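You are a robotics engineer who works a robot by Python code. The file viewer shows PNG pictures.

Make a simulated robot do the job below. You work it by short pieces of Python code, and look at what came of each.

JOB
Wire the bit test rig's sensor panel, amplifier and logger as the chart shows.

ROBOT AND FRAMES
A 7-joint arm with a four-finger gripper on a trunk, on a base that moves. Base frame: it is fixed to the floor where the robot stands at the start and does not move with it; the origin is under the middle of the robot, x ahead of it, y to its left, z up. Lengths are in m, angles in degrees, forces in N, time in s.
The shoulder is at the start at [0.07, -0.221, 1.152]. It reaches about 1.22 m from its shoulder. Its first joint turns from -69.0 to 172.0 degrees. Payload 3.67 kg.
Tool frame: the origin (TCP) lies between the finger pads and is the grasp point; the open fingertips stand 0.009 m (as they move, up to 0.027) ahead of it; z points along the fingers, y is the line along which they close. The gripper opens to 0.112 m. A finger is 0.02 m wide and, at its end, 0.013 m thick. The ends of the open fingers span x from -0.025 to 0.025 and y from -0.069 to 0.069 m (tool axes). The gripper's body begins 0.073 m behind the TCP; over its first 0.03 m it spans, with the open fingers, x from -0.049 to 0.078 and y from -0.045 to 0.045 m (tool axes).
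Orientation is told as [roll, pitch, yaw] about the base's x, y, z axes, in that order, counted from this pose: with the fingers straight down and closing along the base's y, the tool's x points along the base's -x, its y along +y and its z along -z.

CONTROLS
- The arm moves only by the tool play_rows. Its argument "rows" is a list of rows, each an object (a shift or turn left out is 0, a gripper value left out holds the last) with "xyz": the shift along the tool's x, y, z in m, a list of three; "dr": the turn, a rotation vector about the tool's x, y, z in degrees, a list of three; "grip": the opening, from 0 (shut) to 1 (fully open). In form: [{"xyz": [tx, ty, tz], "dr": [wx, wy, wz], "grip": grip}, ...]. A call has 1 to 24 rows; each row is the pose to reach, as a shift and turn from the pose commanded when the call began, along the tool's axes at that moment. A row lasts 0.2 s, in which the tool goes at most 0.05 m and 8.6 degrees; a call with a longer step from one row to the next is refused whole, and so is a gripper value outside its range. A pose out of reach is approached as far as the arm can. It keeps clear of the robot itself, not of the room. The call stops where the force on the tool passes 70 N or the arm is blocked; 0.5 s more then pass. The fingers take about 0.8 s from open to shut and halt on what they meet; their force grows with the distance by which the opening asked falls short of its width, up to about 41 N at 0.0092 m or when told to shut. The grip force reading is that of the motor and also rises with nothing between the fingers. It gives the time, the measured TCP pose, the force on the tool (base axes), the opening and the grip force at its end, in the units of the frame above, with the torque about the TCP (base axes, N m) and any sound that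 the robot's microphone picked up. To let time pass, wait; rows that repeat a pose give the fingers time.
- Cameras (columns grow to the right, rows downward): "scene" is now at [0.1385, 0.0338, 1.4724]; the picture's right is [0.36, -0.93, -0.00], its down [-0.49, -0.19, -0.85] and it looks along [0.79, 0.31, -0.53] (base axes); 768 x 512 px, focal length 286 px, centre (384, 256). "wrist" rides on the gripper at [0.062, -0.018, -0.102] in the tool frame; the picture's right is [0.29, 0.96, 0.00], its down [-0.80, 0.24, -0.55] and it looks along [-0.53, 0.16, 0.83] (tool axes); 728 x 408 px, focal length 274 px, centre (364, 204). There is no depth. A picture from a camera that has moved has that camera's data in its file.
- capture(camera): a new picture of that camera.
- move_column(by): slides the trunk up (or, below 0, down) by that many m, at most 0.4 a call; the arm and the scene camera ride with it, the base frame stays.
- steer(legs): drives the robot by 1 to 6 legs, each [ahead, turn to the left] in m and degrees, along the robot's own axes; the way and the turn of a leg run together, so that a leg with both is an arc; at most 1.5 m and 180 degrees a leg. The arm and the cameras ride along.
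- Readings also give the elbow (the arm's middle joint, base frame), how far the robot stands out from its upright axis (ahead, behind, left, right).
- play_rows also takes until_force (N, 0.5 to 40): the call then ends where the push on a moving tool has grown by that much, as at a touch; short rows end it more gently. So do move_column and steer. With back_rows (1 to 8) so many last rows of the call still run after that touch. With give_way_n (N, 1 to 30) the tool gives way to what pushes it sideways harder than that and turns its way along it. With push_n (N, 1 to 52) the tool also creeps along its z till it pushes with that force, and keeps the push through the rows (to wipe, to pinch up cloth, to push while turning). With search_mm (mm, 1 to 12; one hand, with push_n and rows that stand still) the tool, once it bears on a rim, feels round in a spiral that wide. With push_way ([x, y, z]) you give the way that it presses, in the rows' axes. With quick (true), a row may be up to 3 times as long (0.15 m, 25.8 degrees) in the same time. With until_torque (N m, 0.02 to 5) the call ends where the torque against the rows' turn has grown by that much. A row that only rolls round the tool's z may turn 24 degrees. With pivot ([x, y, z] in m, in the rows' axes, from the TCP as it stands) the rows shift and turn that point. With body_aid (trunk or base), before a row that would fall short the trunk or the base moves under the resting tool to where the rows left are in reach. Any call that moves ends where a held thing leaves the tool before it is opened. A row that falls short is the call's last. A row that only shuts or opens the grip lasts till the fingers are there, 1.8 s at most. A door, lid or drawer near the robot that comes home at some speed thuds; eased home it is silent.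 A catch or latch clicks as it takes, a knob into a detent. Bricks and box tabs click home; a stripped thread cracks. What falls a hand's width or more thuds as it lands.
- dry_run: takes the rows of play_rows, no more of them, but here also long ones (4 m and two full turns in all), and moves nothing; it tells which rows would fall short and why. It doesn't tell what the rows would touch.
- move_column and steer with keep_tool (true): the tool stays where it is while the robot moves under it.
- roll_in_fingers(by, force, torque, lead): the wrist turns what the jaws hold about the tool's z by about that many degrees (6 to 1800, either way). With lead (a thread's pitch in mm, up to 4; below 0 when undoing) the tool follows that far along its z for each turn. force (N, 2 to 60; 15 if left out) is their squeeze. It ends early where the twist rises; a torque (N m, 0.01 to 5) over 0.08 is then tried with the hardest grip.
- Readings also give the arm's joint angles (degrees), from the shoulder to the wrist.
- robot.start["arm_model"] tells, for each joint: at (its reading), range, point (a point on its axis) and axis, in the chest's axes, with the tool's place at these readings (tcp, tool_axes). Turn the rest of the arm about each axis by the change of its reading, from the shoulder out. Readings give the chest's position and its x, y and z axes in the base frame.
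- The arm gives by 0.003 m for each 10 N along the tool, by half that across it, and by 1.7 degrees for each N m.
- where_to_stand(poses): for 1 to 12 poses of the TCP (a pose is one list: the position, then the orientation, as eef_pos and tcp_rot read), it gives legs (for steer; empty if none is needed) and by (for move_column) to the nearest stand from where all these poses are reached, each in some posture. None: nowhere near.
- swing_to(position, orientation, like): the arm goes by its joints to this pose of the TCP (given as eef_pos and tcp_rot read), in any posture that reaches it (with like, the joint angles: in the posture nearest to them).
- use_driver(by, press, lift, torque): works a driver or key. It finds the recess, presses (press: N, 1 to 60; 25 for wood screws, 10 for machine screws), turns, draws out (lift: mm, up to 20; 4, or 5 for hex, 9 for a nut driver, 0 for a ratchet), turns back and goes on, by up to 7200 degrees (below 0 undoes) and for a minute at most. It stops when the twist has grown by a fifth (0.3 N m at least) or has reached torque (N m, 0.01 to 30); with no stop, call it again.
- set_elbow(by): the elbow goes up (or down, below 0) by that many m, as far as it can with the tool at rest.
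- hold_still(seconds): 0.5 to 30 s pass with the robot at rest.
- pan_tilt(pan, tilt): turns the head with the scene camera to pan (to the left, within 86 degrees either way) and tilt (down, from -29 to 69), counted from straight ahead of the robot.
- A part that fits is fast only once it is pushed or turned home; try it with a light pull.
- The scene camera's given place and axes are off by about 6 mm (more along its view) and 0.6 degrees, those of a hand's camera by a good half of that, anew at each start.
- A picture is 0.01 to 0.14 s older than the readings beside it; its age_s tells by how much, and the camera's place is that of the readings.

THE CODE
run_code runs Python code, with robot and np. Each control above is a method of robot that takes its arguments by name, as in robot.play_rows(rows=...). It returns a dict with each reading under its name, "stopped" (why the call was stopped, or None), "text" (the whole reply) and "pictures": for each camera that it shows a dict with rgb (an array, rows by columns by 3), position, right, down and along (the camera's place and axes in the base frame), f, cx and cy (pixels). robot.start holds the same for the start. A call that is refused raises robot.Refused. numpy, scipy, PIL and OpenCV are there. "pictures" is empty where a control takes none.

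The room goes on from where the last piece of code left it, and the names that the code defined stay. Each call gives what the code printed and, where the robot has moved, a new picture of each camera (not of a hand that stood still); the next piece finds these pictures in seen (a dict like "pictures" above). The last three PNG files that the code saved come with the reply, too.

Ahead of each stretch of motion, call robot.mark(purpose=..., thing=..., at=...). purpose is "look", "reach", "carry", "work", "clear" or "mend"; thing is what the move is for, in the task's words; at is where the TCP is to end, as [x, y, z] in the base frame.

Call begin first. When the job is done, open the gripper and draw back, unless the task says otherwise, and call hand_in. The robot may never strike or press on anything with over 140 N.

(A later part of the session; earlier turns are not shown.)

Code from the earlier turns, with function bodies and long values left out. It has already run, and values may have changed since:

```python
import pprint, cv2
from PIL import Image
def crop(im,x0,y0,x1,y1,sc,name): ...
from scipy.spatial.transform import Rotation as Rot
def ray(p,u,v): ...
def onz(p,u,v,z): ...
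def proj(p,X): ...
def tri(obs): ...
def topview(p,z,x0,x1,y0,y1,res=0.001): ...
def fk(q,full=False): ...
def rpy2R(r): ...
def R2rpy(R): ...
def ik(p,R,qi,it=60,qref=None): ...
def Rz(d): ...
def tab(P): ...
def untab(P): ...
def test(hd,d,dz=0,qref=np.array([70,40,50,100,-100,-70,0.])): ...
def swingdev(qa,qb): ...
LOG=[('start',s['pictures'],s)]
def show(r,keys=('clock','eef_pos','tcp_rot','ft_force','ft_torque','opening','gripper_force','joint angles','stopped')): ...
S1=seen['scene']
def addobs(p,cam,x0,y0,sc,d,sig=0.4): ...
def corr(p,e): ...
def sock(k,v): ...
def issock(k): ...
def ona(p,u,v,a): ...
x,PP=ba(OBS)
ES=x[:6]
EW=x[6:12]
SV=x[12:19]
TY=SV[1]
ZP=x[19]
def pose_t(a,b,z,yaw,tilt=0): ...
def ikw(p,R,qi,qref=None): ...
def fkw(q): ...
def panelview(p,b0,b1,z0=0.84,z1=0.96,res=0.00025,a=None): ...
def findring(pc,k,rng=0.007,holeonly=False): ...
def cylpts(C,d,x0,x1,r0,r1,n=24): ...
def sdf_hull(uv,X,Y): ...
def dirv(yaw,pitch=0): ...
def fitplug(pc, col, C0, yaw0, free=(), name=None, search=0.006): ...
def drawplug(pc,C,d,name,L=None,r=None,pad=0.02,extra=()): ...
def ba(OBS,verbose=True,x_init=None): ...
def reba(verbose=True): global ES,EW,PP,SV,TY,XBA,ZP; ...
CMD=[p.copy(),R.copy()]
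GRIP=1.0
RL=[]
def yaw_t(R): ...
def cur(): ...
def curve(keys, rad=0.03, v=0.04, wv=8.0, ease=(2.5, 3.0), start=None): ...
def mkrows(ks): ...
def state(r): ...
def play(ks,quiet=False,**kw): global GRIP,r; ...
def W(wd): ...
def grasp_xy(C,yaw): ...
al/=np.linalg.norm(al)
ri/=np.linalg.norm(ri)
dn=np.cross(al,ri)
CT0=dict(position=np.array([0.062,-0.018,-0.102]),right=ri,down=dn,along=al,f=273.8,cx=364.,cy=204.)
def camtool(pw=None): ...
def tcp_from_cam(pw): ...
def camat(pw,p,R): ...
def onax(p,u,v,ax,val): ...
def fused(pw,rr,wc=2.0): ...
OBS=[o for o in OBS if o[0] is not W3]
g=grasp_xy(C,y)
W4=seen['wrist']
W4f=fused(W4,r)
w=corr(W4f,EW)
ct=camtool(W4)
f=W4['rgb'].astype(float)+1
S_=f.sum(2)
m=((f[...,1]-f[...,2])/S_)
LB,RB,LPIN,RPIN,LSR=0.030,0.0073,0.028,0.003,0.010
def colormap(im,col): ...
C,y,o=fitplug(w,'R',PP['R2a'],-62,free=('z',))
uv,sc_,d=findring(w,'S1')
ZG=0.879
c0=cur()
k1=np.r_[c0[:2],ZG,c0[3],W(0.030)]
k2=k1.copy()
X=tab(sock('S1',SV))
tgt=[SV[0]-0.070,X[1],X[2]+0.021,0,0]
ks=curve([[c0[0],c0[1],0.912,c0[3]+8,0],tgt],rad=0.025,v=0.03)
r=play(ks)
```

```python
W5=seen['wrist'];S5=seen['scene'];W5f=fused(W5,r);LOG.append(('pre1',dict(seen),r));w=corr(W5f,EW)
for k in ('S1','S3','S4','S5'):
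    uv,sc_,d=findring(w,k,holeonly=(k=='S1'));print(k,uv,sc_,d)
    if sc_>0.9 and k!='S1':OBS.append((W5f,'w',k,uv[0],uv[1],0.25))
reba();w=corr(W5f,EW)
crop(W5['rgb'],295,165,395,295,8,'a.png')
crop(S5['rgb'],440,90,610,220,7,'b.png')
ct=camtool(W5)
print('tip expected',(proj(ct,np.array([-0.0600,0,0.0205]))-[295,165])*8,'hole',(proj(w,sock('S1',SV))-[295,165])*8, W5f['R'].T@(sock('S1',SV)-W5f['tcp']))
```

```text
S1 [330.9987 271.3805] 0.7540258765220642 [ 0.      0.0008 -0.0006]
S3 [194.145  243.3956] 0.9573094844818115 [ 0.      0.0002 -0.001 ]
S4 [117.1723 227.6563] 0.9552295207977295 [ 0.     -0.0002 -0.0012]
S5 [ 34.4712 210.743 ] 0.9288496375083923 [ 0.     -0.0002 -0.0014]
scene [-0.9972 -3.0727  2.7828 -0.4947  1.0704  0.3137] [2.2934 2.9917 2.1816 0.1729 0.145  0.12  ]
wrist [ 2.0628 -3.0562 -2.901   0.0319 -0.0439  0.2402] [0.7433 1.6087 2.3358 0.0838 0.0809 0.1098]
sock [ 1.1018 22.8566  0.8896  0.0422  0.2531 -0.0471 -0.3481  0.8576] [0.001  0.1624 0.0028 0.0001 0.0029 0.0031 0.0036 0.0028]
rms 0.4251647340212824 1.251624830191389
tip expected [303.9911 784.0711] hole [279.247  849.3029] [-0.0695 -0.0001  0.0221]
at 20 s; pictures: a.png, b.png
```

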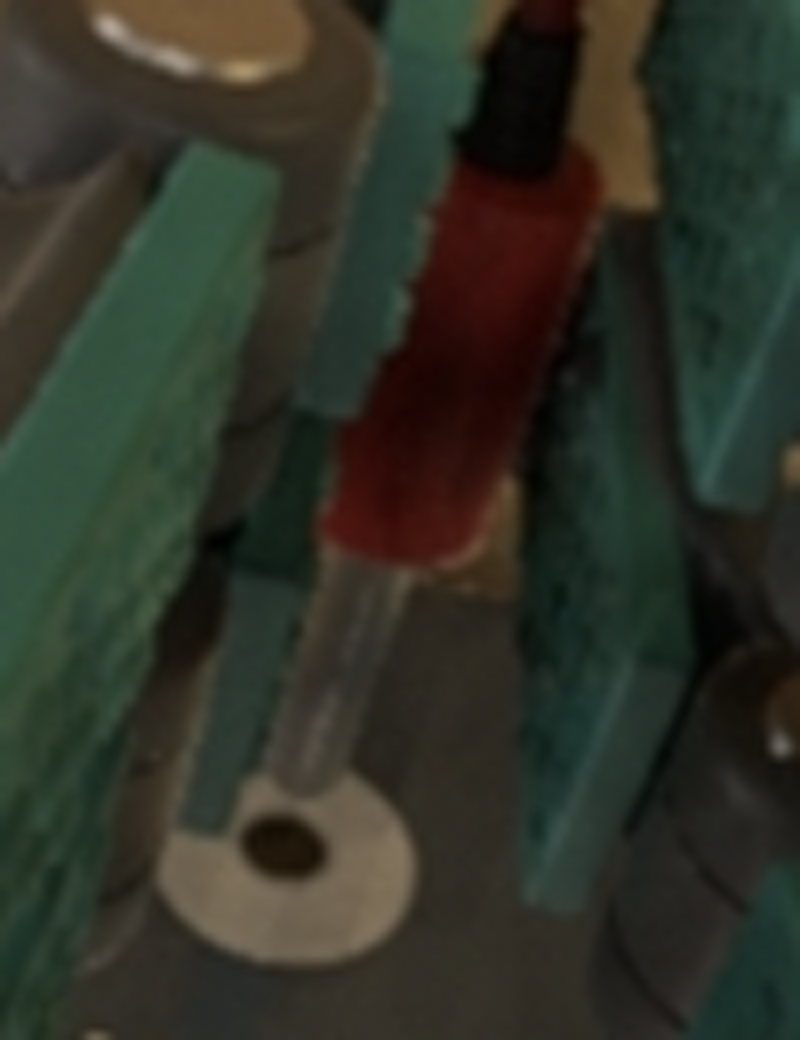

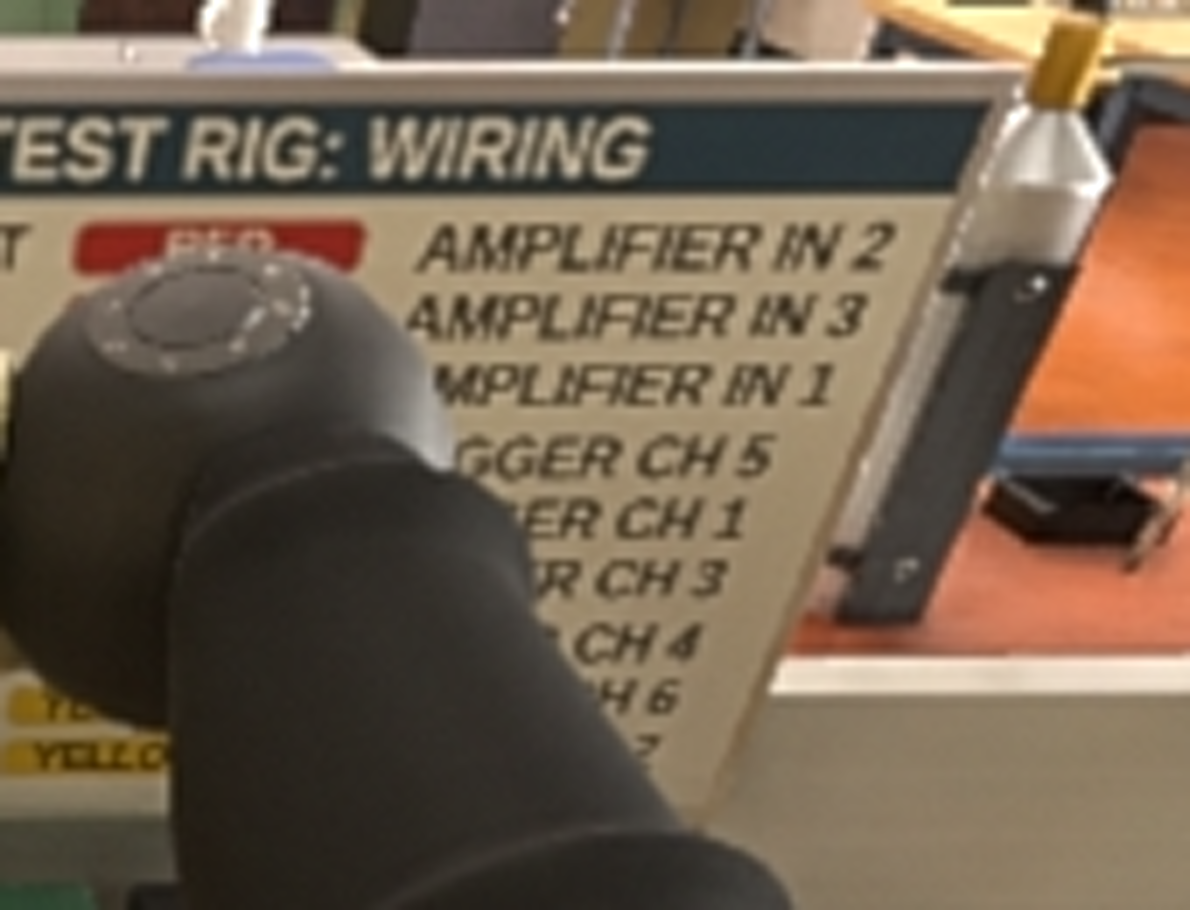

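```python
c0=cur();tg=c0.copy();tg[1]+=0.0003;tg[2]-=0.0004
ks=[np.r_[c0[0]+d,tg[1:]] for d in [0.003,0.006]+list(np.arange(0.008,0.0361,0.002))]
robot.mark(purpose='work',thing='push the red plug into SENSOR WEIGHT',at=list(untab([SV[0]-0.032,tg[1],tg[2]])))
r=play(ks,until_force=8)
```

```text
t 24.1 tcp [1.0612 0.3591 0.9102] yaw -0.1 tilt [ 0.2 -0.1] err mm [-6.9  0.  -0.5] F [2.1 0.7 0.2] T [ 0.04 -0.06  0.03] open 0.0148 gf 40.6 q [102.7, 11.4, 70.2, 85.8, -76.0, -74.3, 83.4] elb [ 0.97 -0.1   1.25] stopped stopped in row 16: the force on the tool changed by as much as was asked; the commanded pose now lies on the row's line, as far along as the tool got
   > joints allow a turn about the tool's z of: [90.0, -250.0]
   > stopped in row 16: the force on the tool changed by as much as was asked; the commanded pose now lies on the row's line, as far along as the tool got
   (commanded pose reset to the reading)
at 24 s; pictures: scene, wrist
```

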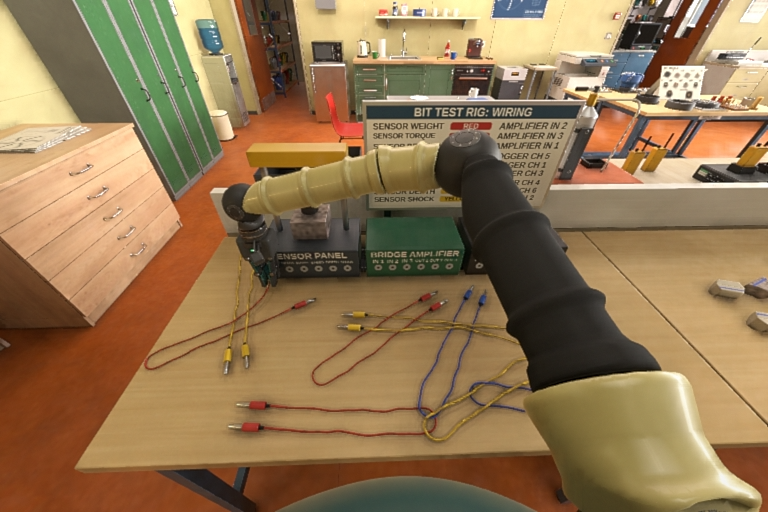

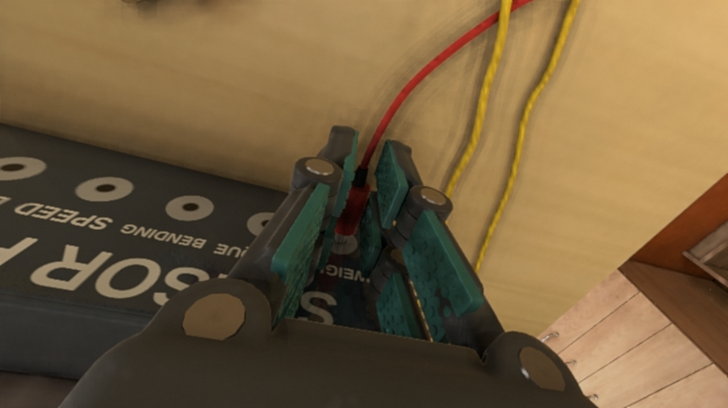

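```python
W6=seen['wrist']
def gam(im,g=0.6): return (255*(im/255.)**g).astype(np.uint8)
crop(gam(W6['rgb']),295,165,395,295,8,'a.png')
print(tab(tcp_from_cam(W6)[0]))
CMD[0]=untab([1.0615,tg[1],tg[2]]);W6f=fused(W6,r);w=corr(W6f,EW)
for k in ('S3','S4'):print(findring(w,k))
print(r['text'])
```

```text
[1.0598 0.3585 0.9102]
(array([190.4777, 207.1969]), 0.9416841864585876, array([0.    , 0.0006, 0.    ]))
(array([105.7934, 188.4986]), 0.9444645643234253, array([0.   , 0.001, 0.   ]))
clock: 24.1
eef_pos: [0.8384, 0.7431, 0.9102]
tcp_rot: [-0.1, -0.2, 22.8]
ft_force: [1.7, 1.5, 0.2]
ft_torque: [0.06, -0.04, 0.03]
opening: 0.0148
gripper_force: 40.6
joint angles: [102.7, 11.4, 70.2, 85.8, -76.0, -74.3, 83.4]
elbow: [0.9335, 0.2872, 1.2515]
joints allow a turn about the tool's z of: [90.0, -250.0]
trunk travel left (down, up): [-0.602, 0.238]
robot x, y, heading: [0.2956, 0.1822, 35.9]
stands out: [0.824, 0.28, 0.3, 0.378]
chest position: [0.2939, 0.1843, 1.1536]
chest axes: [[0.81, 0.5864, -0.0002], [-0.5864, 0.81, 0.0002], [0.0002, 0.0, 1.0]]
head pan, tilt: [-14.0, 40.1]
stopped in row 16: the force on the tool changed by as much as was asked; the commanded pose now lies on the row's line, as far along as the tool got
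at 24 s; pictures: a.png
```

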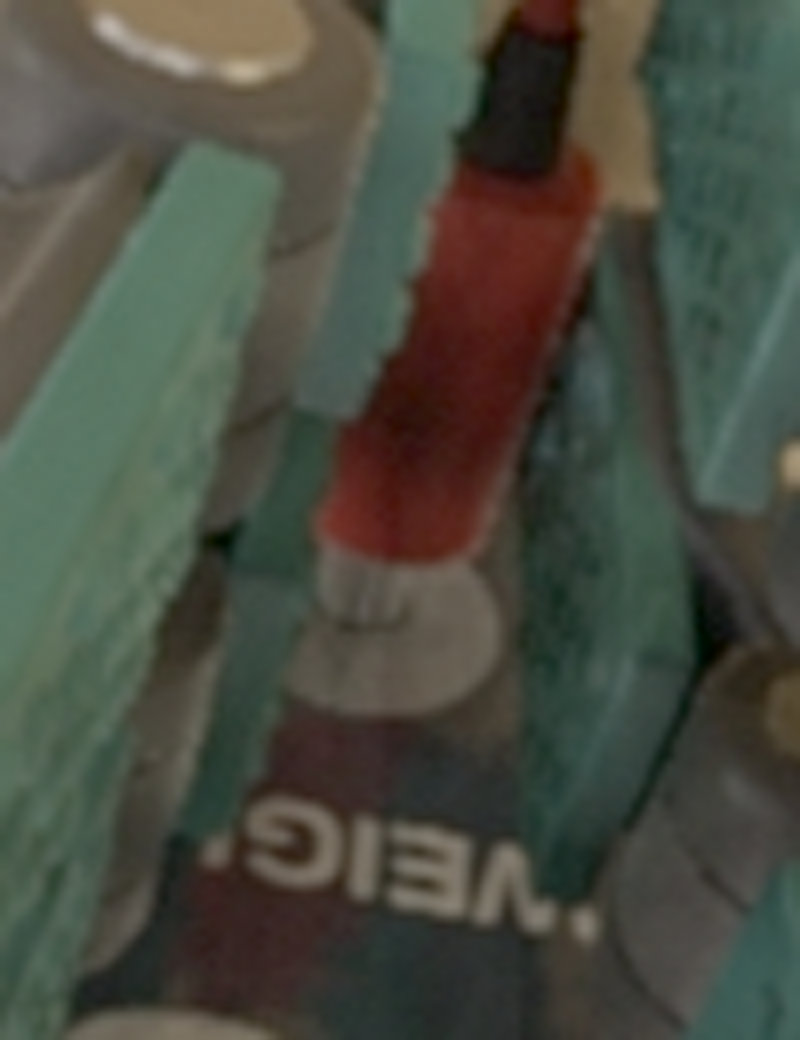

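```python
ks=[np.r_[a_,tg[1:]] for a_ in np.arange(1.063,1.0771,0.0015)]
r=play(ks,until_force=28)
print(r['text'])
crop(gam(r['pictures']['wrist']['rgb'] if r['pictures'] else robot.capture(camera='wrist')['pictures']['wrist']['rgb']),295,165,395,295,8,'a.png')
```

```text
t 26.4 tcp [1.0709 0.3591 0.9133] yaw -0.2 tilt [-0.4 -0.2] err mm [-5.6  0.1  2.6] F [-14.1  -2.8   0.2] T [-0.02  0.19 -0.1 ] open 0.0148 gf 40.6 q [102.5, 11.1, 70.0, 83.8, -74.9, -74.7, 81.5] elb [ 0.97 -0.09  1.25] stopped None
   > joints allow a turn about the tool's z of: [120.0, -250.0]
   > heard: snap
   (commanded pose reset to the reading)
clock: 26.4
eef_pos: [0.8473, 0.7469, 0.9133]
tcp_rot: [-0.2, 0.4, 22.7]
ft_force: [-11.9, -8.1, 0.2]
ft_torque: [-0.09, 0.17, -0.1]
opening: 0.0148
gripper_force: 40.6
joint angles: [102.5, 11.1, 70.0, 83.8, -74.9, -74.7, 81.5]
elbow: [0.9303, 0.2908, 1.2531]
joints allow a turn about the tool's z of: [120.0, -250.0]
trunk travel left (down, up): [-0.602, 0.238]
robot x, y, heading: [0.2955, 0.1821, 35.9]
stands out: [0.837, 0.28, 0.3, 0.376]
chest position: [0.2933, 0.1847, 1.1546]
chest axes: [[0.8099, 0.5866, 0.0007], [-0.5866, 0.8099, 0.0001], [-0.0005, -0.0005, 1.0]]
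head pan, tilt: [-14.0, 40.1]
heard: snap
at 26 s; pictures: scene, wrist, a.png
```

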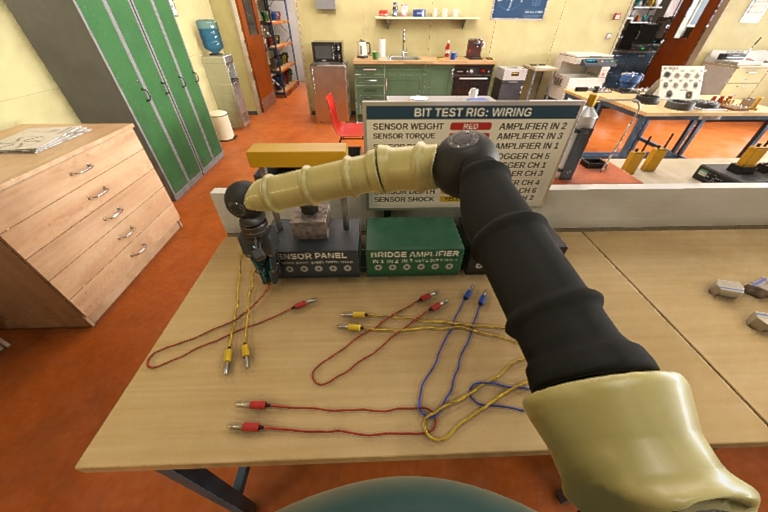

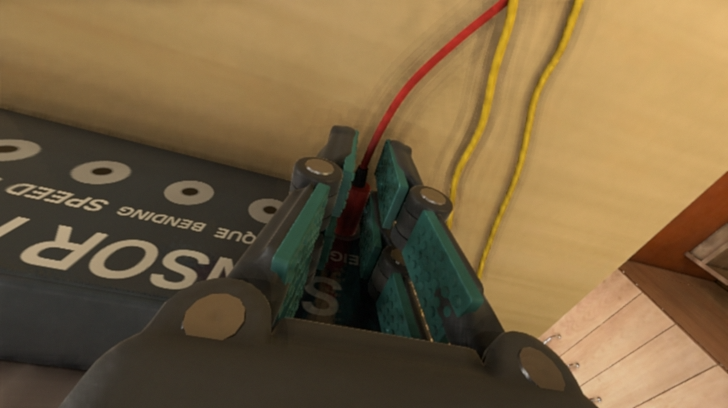

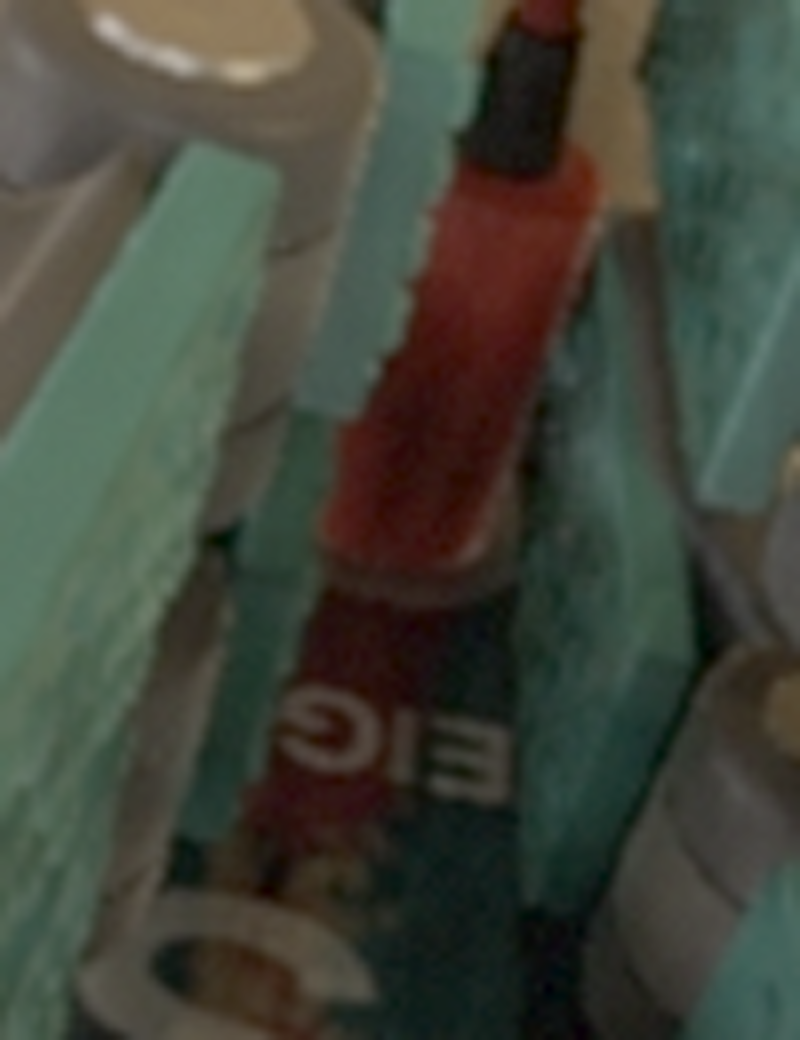

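```python
def play(ks,quiet=False,**kw):
    global GRIP,r
    chunks=[ks] if len(ks)<=24 else [list(c) for c in np.array_split(np.array(ks),int(np.ceil(len(ks)/24)))]
    for c in chunks:
        r=robot.play_rows(rows=mkrows(c),**kw);RL.append({k:v for k,v in r.items() if k!='pictures'})
        c0=cur();CMD[0],CMD[1]=pose_t(*c[-1][:4]);GRIP=float(c[-1][4])
        if not quiet or r['stopped']:state(r)
        if r['stopped']:
            K=np.array([c0]+list(c));P=tab(np.array(r['eef_pos']));best=None
            for A,B in zip(K[:-1],K[1:]):
                d=(B-A)[:3];u=np.clip((P-A[:3])@d/(d@d+1e-12),0,1);k=A+(B-A)*u;e=np.linalg.norm(k[:3]-P)
                if best is None or e<best[0]:best=(e,k)
            CMD[0],CMD[1]=pose_t(*best[1][:4]);GRIP=float(best[1][4]);print('   (commanded pose set on the line, off by %.4f)'%best[0]);break
    return r
CMD[0],CMD[1]=pose_t(*ks[-1][:4])
k=cur();k1=k.copy();k1[0]=1.072;k2=k.copy();k2[0]=1.0672
r=play([k1,k2])
C,y,o=fitplug(corr(W5f,EW),'R',PP['R2b'],-62,name='a.png');print(tab(C),y)
```

```text
t 27.1 tcp [1.0692 0.359  0.9114] yaw 0.0 tilt [ 0.4 -0.1] err mm [ 2.  -0.1  0.7] F [ 8.2  2.1 -1. ] T [ 0.06 -0.13  0.09] open 0.0148 gf 40.8 q [103.0, 11.2, 69.6, 84.8, -75.6, -73.9, 82.3] elb [ 0.97 -0.1   1.26] stopped None
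   > joints allow a turn about the tool's z of: [90.0, -250.0]
a.png x0,y0,sc 29 0 2
[0.9939 0.2723 0.8576] -61.79368789196388
at 27 s; pictures: scene, wrist, a.png
```

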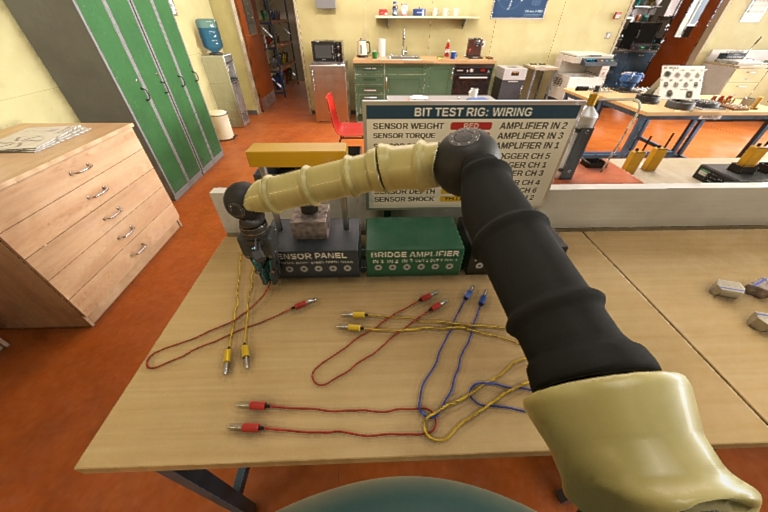

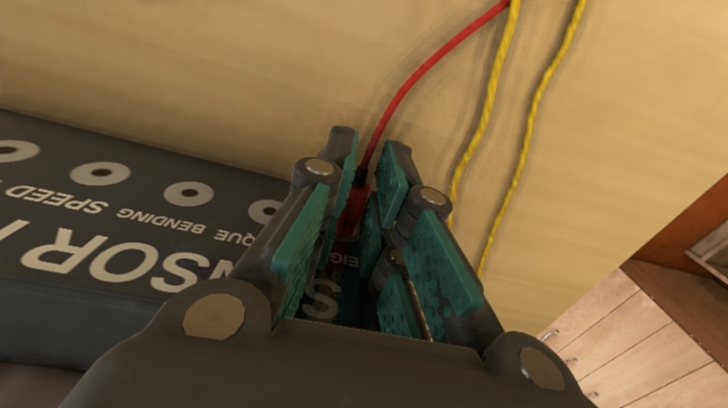

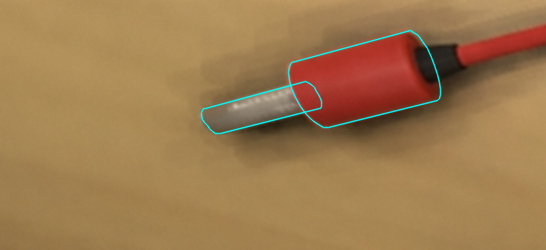

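```python
OFF=0.0315-LB/2   # TCP behind the middle of the body
ZH=0.912;WO=0.030
def release(aseat,what):
    k=cur();k[0]=aseat;k2=k.copy();k2[4]=W(WO)
    robot.mark(purpose='clear',thing=what,at=[float(v) for v in untab(k[:3]+[-0.01,0,0.035])])
    return play([k,k2],quiet=True)
def reach(C,y,what,via=None,zt=0.955,v=0.04,rad=0.04):
    g=grasp_xy(C,y);c0=cur()
    up=[c0[0]-0.006,c0[1],zt,c0[3],W(WO)]
    keys=[up]+(via or [])+[[g[0],g[1],zt-0.005,y,W(WO)],[g[0],g[1],ZH,y,W(WO)]]
    ks=curve(keys,rad=[0.022]+[rad]*len(via or [])+[0.035],v=v,ease=(2,2.5))
    robot.mark(purpose='reach',thing=what,at=[float(v) for v in untab([g[0],g[1],ZG])])
    print(len(ks),'rows')
    return play(ks)
release(1.0705,'red plug in SENSOR WEIGHT')
r=reach(C,y,'red lead, second plug')
```

```text
11 rows
t 30.6 tcp [0.9832 0.287  0.9141] yaw -62.1 tilt [0.2 0. ] err mm [-2.9  0.2  2.1] F [-0.2 -0.3  0.5] T [-0.   -0.01  0.  ] open 0.0304 gf 0.1 q [110.5, 17.7, 63.5, 103.5, -74.5, -66.9, 153.2] elb [ 0.96 -0.16  1.31] stopped None
   > joints allow a turn about the tool's z of: [20.0, -320.0]
at 31 s; pictures: scene, wrist
```

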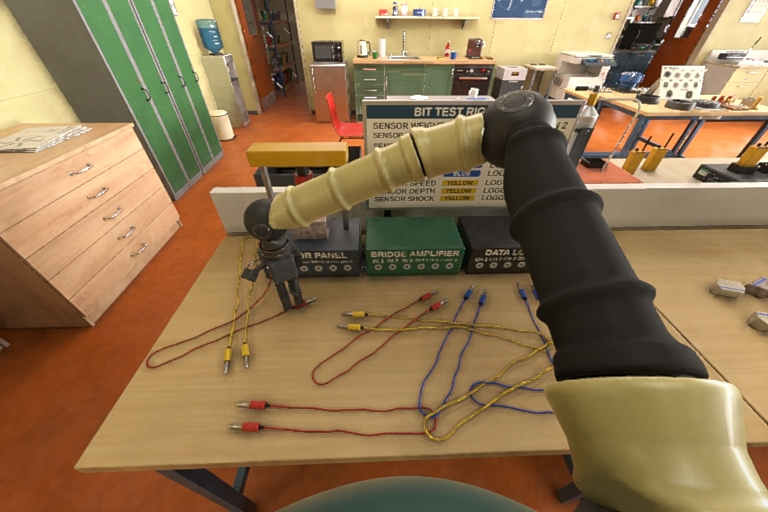

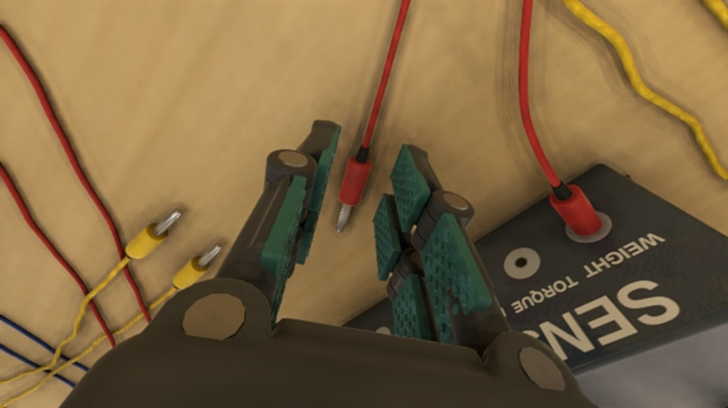

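```python
def look(rings=(),add=True):
    pw=seen['wrist'];Wf=fused(pw,r);LOG.append(('x',dict(seen),r));w=corr(Wf,EW)
    print('cam-cmd',np.round(tab(tcp_from_cam(pw)[0]-CMD[0])*1000,1),'eef-cmd',np.round(tab(np.array(r['eef_pos'])-CMD[0])*1000,1))
    for k in rings:
        uv,sc_,d=findring(w,k);print(k,round(sc_,2),np.round(d*1000,1))
        if add and sc_>0.9:OBS.append((Wf,'w',k,uv[0],uv[1],0.25))
    return Wf,w
def seeplug(w,Wf,col,C,y,search=0.006):
    C2,y2,o=fitplug(w,col,C,y,name='a.png',search=search);print('plug',tab(C2),round(y2,1),'shift mm',np.round(tab(C2-C)*1000,1),'in tool',Wf['R'].T@(C2-Wf['tcp']))
    return C2+CMD[0]-Wf['tcp'],y2
Wf,w=look(['S2'])
C,y=seeplug(w,Wf,'R',C,y)
```

```text
cam-cmd [-3.6 -0.4  2.7] eef-cmd [-2.9  0.2  2.1]
S2 0.95 [0. 0. 0.]
a.png x0,y0,sc 297 111 4
plug [0.9946 0.272  0.8576] -61.6 shift mm [ 0.7 -0.3  0. ] in tool [-0.0177  0.0018  0.0557]
at 31 s; pictures: a.png
```

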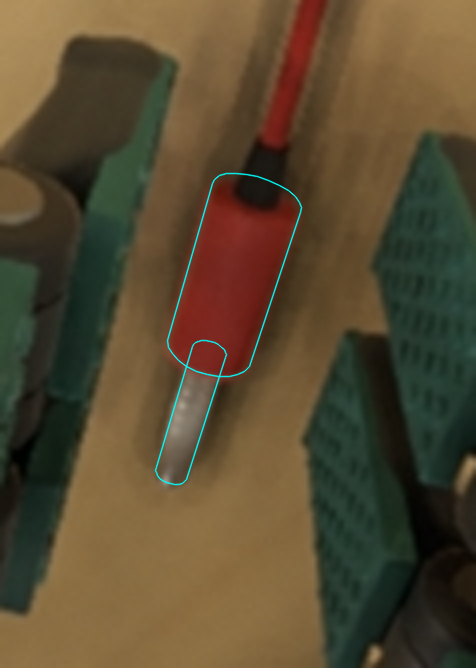

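```python
PV=3.5
def look(rings=(),add=True,upd=True):
    global PV
    pw=seen['wrist'];pc,Rc=tcp_from_cam(pw);pe=np.array(r['eef_pos'])
    print('cam-cmd',np.round(tab(pc-CMD[0])*1000,1),'eef-cmd',np.round(tab(pe-CMD[0])*1000,1),'rot cam-cmd',np.round(tab(np.degrees(Rot.from_matrix(Rc@CMD[1].T).as_rotvec())),2))
    Wf=fused(pw,r,wc=2*0.6/(PV+0.3))
    Wf['R']=Rot.from_matrix(np.array([CMD[1],Rc,rpy2R(r['tcp_rot'])])).mean().as_matrix()
    Rc0=Wf['R']@np.stack([ri,dn,al],1);Wf.update(position=Wf['tcp']+Wf['R']@CT0['position'],right=Rc0[:,0],down=Rc0[:,1],along=Rc0[:,2])
    if upd:
        K=PV/(PV+0.9);CMD[0]=CMD[0]+K*((pc+pe)/2-CMD[0]);PV=PV*(1-K)+0.1
    LOG.append(('x',dict(seen),r));w=corr(Wf,EW)
    for k in rings:
        uv,sc_,d=findring(w,k);print(k,round(sc_,2),np.round(d*1000,1))
        if add and sc_>0.9:OBS.append((Wf,'w',k,uv[0],uv[1],0.25))
    return Wf,w
OBS.pop()
Wf,w=look(['S2']);C,y=seeplug(w,Wf,'R',C,y)
DZ=0.0317
def grab(C,y,what):
    g=grasp_xy(C,y);c0=cur();ks=[]
    y=y+360*np.round((c0[3]-y)/360)
    for t,f in [(0.6,0.12),(1,0.4),(1,0.7),(1,0.9),(1,1.0)]:
        ks.append(np.r_[c0[:2]+(g-c0[:2])*t,c0[2]+(ZG-c0[2])*f,c0[3]+(y-c0[3])*t,GRIP])
    ks.append(ks[-1].copy());k=ks[-1].copy();k[4]=0;ks.append(k)
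    robot.mark(purpose='reach',thing=what,at=[float(v) for v in untab([g[0],g[1],ZG])])
    return play(ks)
def carry(k,what,via=(),zt=0.94,v=0.04,yaw_end=0,rad=0.05,gap=0.010,back=0.02):
    c0=cur();X=tab(sock(k,SV));z=c0[2]+DZ;a=SV[0]-0.0595-gap
    keys=[[c0[0],c0[1],zt,c0[3],0]]+[list(q)+[0] for q in via]+[[a-back,X[1],max(z+0.008,zt-0.01),yaw_end,0],[a,X[1],z,yaw_end,0]]
    ks=curve(keys,rad=[0.035]+[rad]*len(via)+[0.04],v=v,ease=(2,3))
    tips=np.array([q[:3]+dirv(q[3])*0.061 for q in ks]);print(len(ks),'rows; tip nearest to panel',round(SV[0]-tips[:,0].max(),4))
    assert tips[:,0].max()<SV[0]-0.006
    robot.mark(purpose='carry',thing=what,at=[float(v) for v in untab([SV[0]-0.0315,X[1],z])])
    return play(ks)
r=grab(C,y,'red lead, second plug')
if abs(r['opening']-0.0148)<0.0012:
    r=carry('A2','red plug to AMPLIFIER IN 2',via=[[1.0,0.12,0.935,-45]],zt=0.93)
```

```text
cam-cmd [-3.6 -0.4  2.7] eef-cmd [-2.9  0.2  2.1] rot cam-cmd [-0.02 -0.25 -0.2 ]
S2 0.95 [ 0.  -0.2  0. ]
a.png x0,y0,sc 298 112 4
plug [0.9943 0.2709 0.8564] -61.6 shift mm [-2.  -1.1  0. ] in tool [-0.0191  0.0021  0.0578]
t 32.3 tcp [0.9881 0.2867 0.8765] yaw -61.6 tilt [0.2 0.1] err mm [ 1.4  1.3 -2.5] F [-0.1 -0.3 -0.2] T [-0.01  0.    0.  ] open 0.0147 gf 40.9 q [108.2, 17.1, 61.8, 102.8, -76.8, -64.8, 153.1] elb [ 0.96 -0.15  1.3 ] stopped None
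   > mean force: [-0.09, 0.09, -0.42]
   > joints allow a turn about the tool's z of: [20.0, -320.0]
13 rows; tip nearest to panel 0.0085
t 35.4 tcp [1.0333 0.0163 0.9092] yaw -0.4 tilt [0. 0.] err mm [ 1.   0.1 -1.5] F [0.1 0.5 1.1] T [-0.01  0.01  0.  ] open 0.0147 gf 40.6 q [112.5, 47.7, 59.4, 115.9, -82.1, -71.5, 76.2] elb [ 0.88 -0.42  1.28] stopped None
   > joints allow a turn about the tool's z of: [180.0, -240.0]
at 35 s; pictures: scene, wrist, a.png
```

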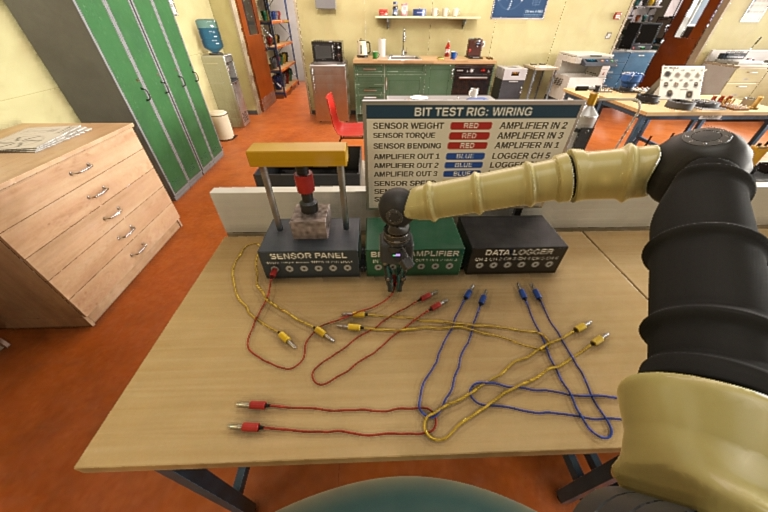

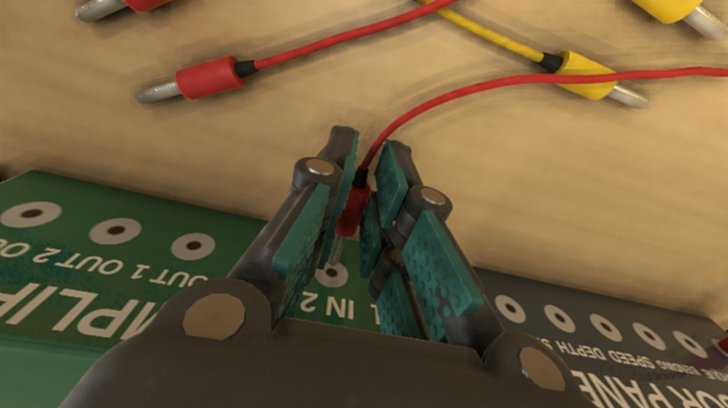

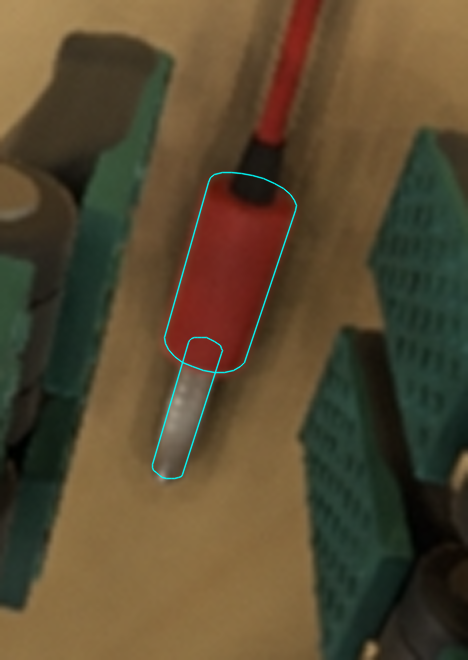

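```python
def seeplug(w,Wf,col,C,y,search=0.006):
    C=np.r_[C[:2],ZP]
    C2,y2,o=fitplug(w,col,C,y,name='a.png',search=search);print('plug',tab(C2),round(y2,1),'shift mm',np.round(tab(C2-C)*1000,1),'in tool',Wf['R'].T@(C2-Wf['tcp']))
    return C2+CMD[0]-Wf['tcp'],y2
PV=1.5
Wf,w=look(['A4','A5','A6','S6','S5','S4'])
reba();w=corr(Wf,EW)
def pinview(Wf,w,k):
    im=cv2.resize(np.ascontiguousarray(gam(Wf['rgb'])[165:295,295:395]),None,fx=8,fy=8,interpolation=cv2.INTER_CUBIC)
    ct=camtool();H=Wf['R'].T@(sock(k,SV)-Wf['tcp'])
    for P,c in [(proj(ct,np.array([-0.0595,0,ZG-ZP])),(0,255,255)),(proj(w,sock(k,SV)),(255,0,255))]:
        cv2.drawMarker(im,tuple(int(t) for t in np.round((P-[295,165])*8-0.5)),c,cv2.MARKER_CROSS,12,1)
    Image.fromarray(im).save('a.png');print('hole in tool',H,'px',(proj(w,sock(k,SV))-[295,165])*8,'tip px',(proj(ct,np.array([-0.0595,0,ZG-ZP]))-[295,165])*8)
    return H
H=pinview(Wf,w,'A2')
```

```text
cam-cmd [-0.3 -0.8 -0. ] eef-cmd [ 1.   0.1 -1.5] rot cam-cmd [ 0.1  -0.15 -0.22]
A4 0.96 [0.  0.6 0. ]
A5 0.96 [0.  0.4 0. ]
A6 0.92 [ 0.   0.4 -0.4]
S6 0.96 [0.  1.6 0.2]
S5 0.96 [0.  1.4 0.2]
S4 0.96 [0.  1.2 0.2]
scene [-0.9156 -2.8295  3.2018 -0.4911  1.0281  0.3103] [2.2738 2.9481 2.1165 0.1721 0.1406 0.0902]
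wrist [ 2.1092 -3.2537 -2.8219  0.0439 -0.0218  0.2083] [0.631  1.5867 2.3378 0.0732 0.0619 0.0745]
sock [ 1.1012 22.8608  0.8899  0.042   0.2536 -0.0466 -0.347   0.8578] [0.0006 0.0927 0.0028 0.0001 0.0019 0.0019 0.0023 0.0028]
rms 0.44436933216259744 1.6248131824258394
hole in tool [-0.0686  0.0008  0.0203] px [288.1107 863.4885] tip px [304.4283 776.182 ]
at 35 s; pictures: a.png
```

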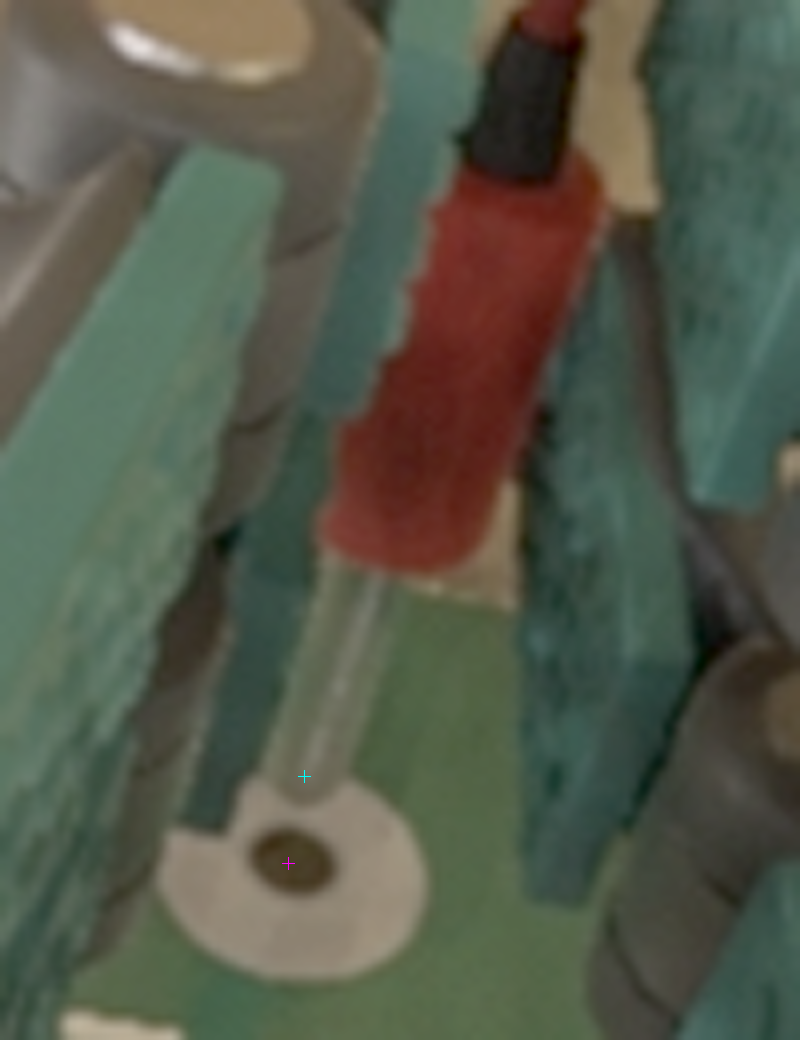

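```python
def findhole(Wf,w,k):
    uv=proj(w,sock(k,SV));x0,y0=(uv-10).astype(int);g=cv2.resize(Wf['rgb'][y0:y0+21,x0:x0+21].astype(np.float32).mean(2),None,fx=8,fy=8,interpolation=cv2.INTER_CUBIC)
    c=(uv-[x0,y0])*8;Y,X=np.mgrid[:g.shape[0],:g.shape[1]]+0.5
    for it in range(4):
        rr=np.hypot((X-c[0])/1.25,Y-c[1]);lo=np.percentile(g[rr<20],20);hi=np.percentile(g[(rr>42)&(rr<60)],70)
        m=(g<(lo+hi)/2).astype(np.uint8);n,lab=cv2.connectedComponents(m);l=np.bincount(lab[(rr<20)&(m>0)]).argmax();mm=(lab==l)&(rr<50)
        c=np.array([X[mm].mean(),Y[mm].mean()])
    uv2=c/8+[x0,y0];P=untab(ona(w,*uv2,SV[0]));H=Wf['R'].T@(P-Wf['tcp'])
    print('hole px',np.round((uv2-[295,165])*8),'area',mm.sum(),'in tool',H);return H
def insert(k,H,what,dz=0.0,over=0.0055,front=0.0315):
    global PV,ASEAT
    c0=cur();tg=c0.copy();tg[1]+=H[1];tg[2]+=dz;ASEAT=c0[0]-H[0]-front
    As=list(np.linspace(c0[0],ASEAT-0.011,8)[1:])+list(np.linspace(ASEAT-0.011,ASEAT+over,7)[1:])
    ks=[np.r_[a_,tg[1:]] for a_ in As]
    robot.mark(purpose='work',thing=what,at=[float(v) for v in untab([ASEAT,tg[1],tg[2]])])
    rr=play(ks,until_force=26);PV+=1.0
    pw=robot.capture(camera='wrist')['pictures']['wrist'];crop(gam(pw['rgb']),295,165,395,295,5,'a.png')
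    return rr
H=findhole(Wf,w,'A2')
r=insert('A2',H,'push the red plug into AMPLIFIER IN 2')
```

```text
hole px [293. 861.] area 4889 in tool [-0.0686  0.0012  0.0207]
t 38.4 tcp [1.0716 0.0176 0.9106] yaw -0.2 tilt [-0.4 -0.1] err mm [-3.5  0.4  0.4] F [-19.6  -2.    2.5] T [-0.    0.2  -0.01] open 0.0147 gf 40.7 q [111.1, 46.0, 59.9, 110.0, -80.4, -71.9, 71.7] elb [ 0.89 -0.41  1.28] stopped None
   > joints allow a turn about the tool's z of: [100.0, -240.0]
   > heard: snap
at 38 s; pictures: scene, wrist, a.png
```

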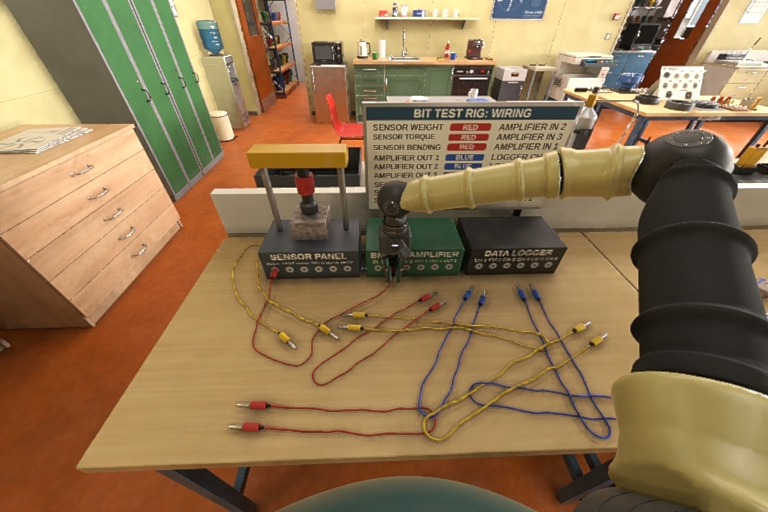

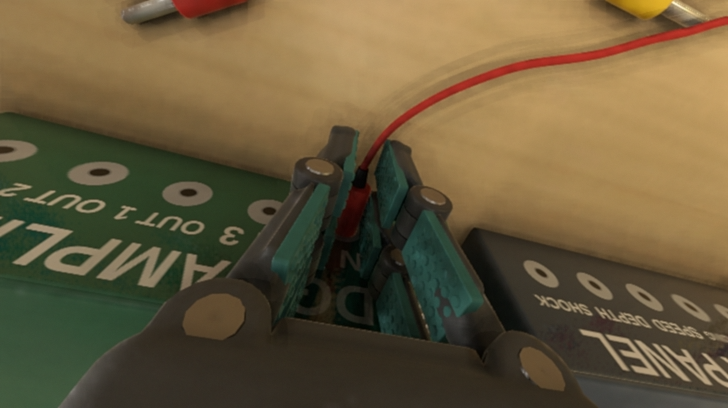

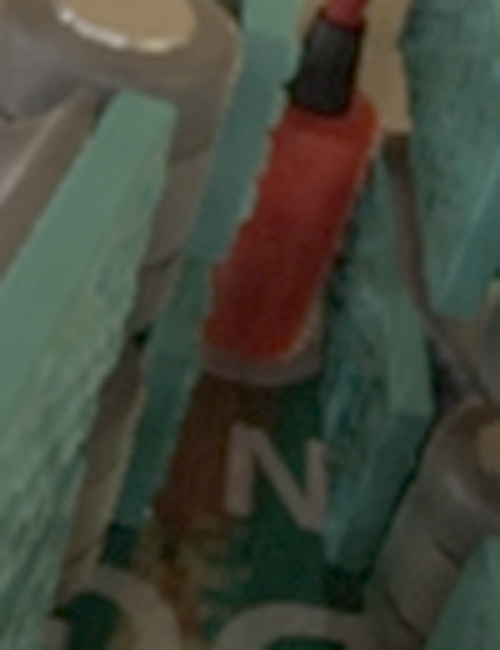

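```python
def tview(pc,a0=0.62,a1=1.16,b0=-0.62,b1=0.58,res=0.0008,z=None,name='b.png',grid=True):
    z=ZP-0.003 if z is None else z
    As=np.arange(a1,a0,-res);Bs=np.arange(b1,b0,-res);A,B=np.meshgrid(As,Bs,indexing='ij')
    uv=proj(pc,np.stack([A,B,np.full_like(A,z)],-1)@Rz(TY).T).astype(np.float32)
    im=cv2.remap(np.ascontiguousarray(pc['rgb']),uv[...,0]-0.5,uv[...,1]-0.5,cv2.INTER_CUBIC)
    if grid:
        st=0.1 if res>0.0005 else 0.05
        for a in np.arange(np.ceil(a0/st)*st,a1,st):
            cv2.putText(im,'%.2f'%a,(2,int((a1-a)/res)+4),0,0.45,(255,255,255),1)
            for b in np.arange(np.ceil(b0/st)*st,b1,st):cv2.drawMarker(im,(int((b1-b)/res),int((a1-a)/res)),(255,255,255),cv2.MARKER_CROSS,6,1)
        for b in np.arange(np.ceil(b0/st)*st,b1,st):cv2.putText(im,'%.2f'%b,(int((b1-b)/res)-16,im.shape[0]-5),0,0.45,(255,255,255),1)
    Image.fromarray(im).save(name)
def scn(): return corr(seen['scene'],ES)
tview(scn())
print(seen['scene']['position'],S1['position'])
```

```text
[0.4163 0.2462 1.4636] [0.4177 0.2474 1.4594]
at 38 s; pictures: b.png
```

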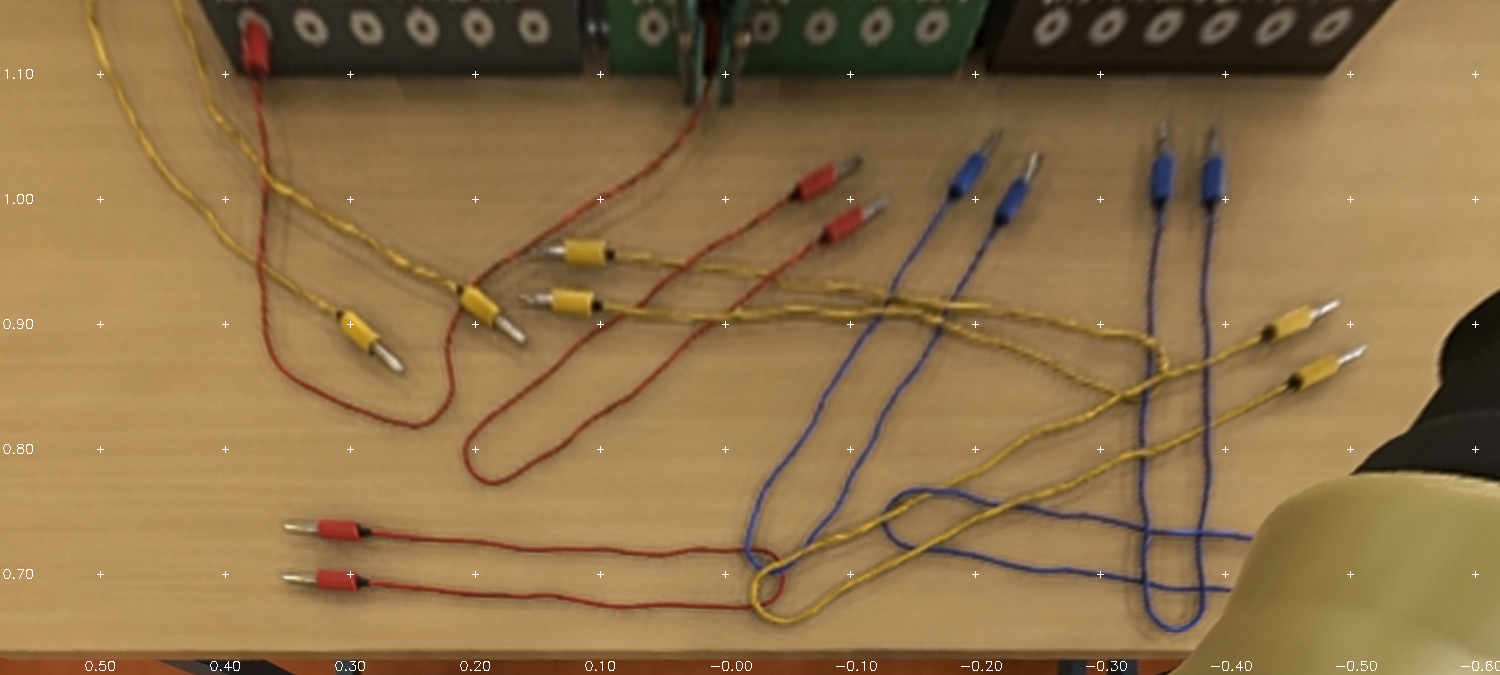

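```python
C,y,o=fitplug(scn(),'Y',untab([0.957,0.113,ZP]),88,name='b.png',search=0.003);print(tab(C),y)
release(ASEAT-0.001,'red plug in AMPLIFIER IN 2')
r=reach(C,y,'yellow lead, first plug')
```

```text
b.png x0,y0,sc 334 303 20
[0.9542 0.1104 0.8578] 95.35464950733795
16 rows
t 42.7 tcp [0.9553 0.0946 0.912 ] yaw 95.3 tilt [ 0.1 -0.1] err mm [-0.4  0.6 -0. ] F [-0.  -0.3  0.4] T [-0.01 -0.04  0.  ] open 0.0303 gf 0.0 q [108.3, 41.5, 66.0, 122.1, -84.4, -73.2, -5.3] elb [ 0.92 -0.37  1.27] stopped None
   > joints allow a turn about the tool's z of: [180.0, -160.0]
at 43 s; pictures: scene, wrist, b.png
```

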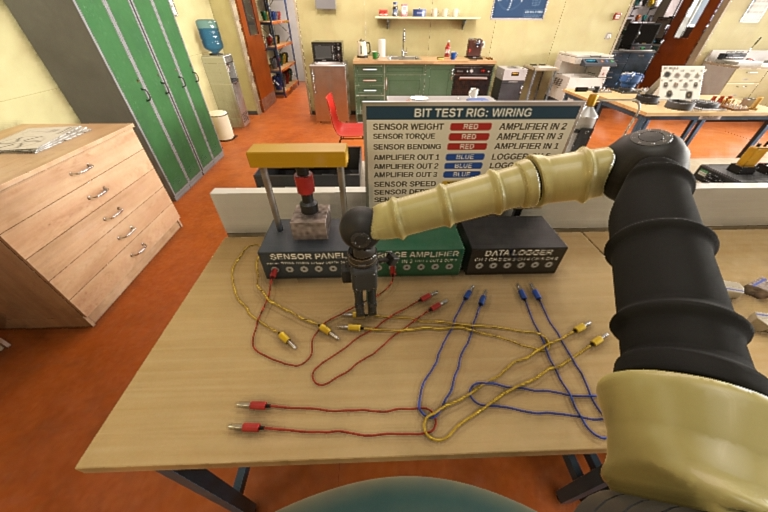

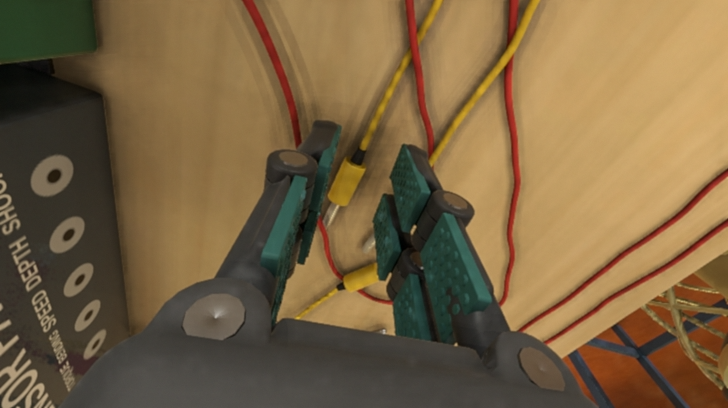

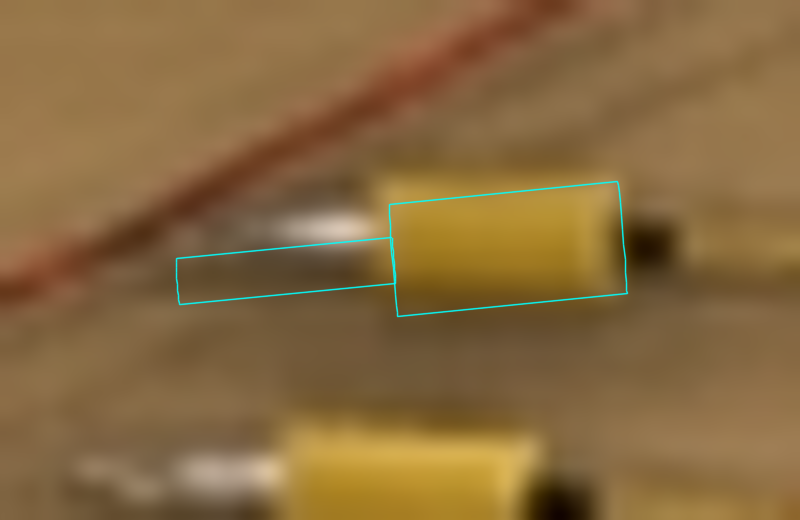

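```python
Wf,w=look(['S6','S5','S4'])
C,y=seeplug(w,Wf,'Y',untab([0.957,0.113,ZP]),87)
tview(w,0.88,1.03,0.02,0.22,0.0002,z=ZP-0.004)
```

```text
cam-cmd [-0.6  1.   1.7] eef-cmd [-0.4  0.6 -0. ] rot cam-cmd [ 0.06 -0.07  0.05]
S6 0.93 [0.  0.8 0.8]
S5 0.94 [0.  0.6 1. ]
S4 0.95 [0.  0.2 1. ]
a.png x0,y0,sc 277 108 4
plug [0.9569 0.1131 0.8578] 86.8 shift mm [-0.1  0.1  0. ] in tool [-0.0183 -0.0033  0.0549]
at 43 s; pictures: a.png, b.png
```

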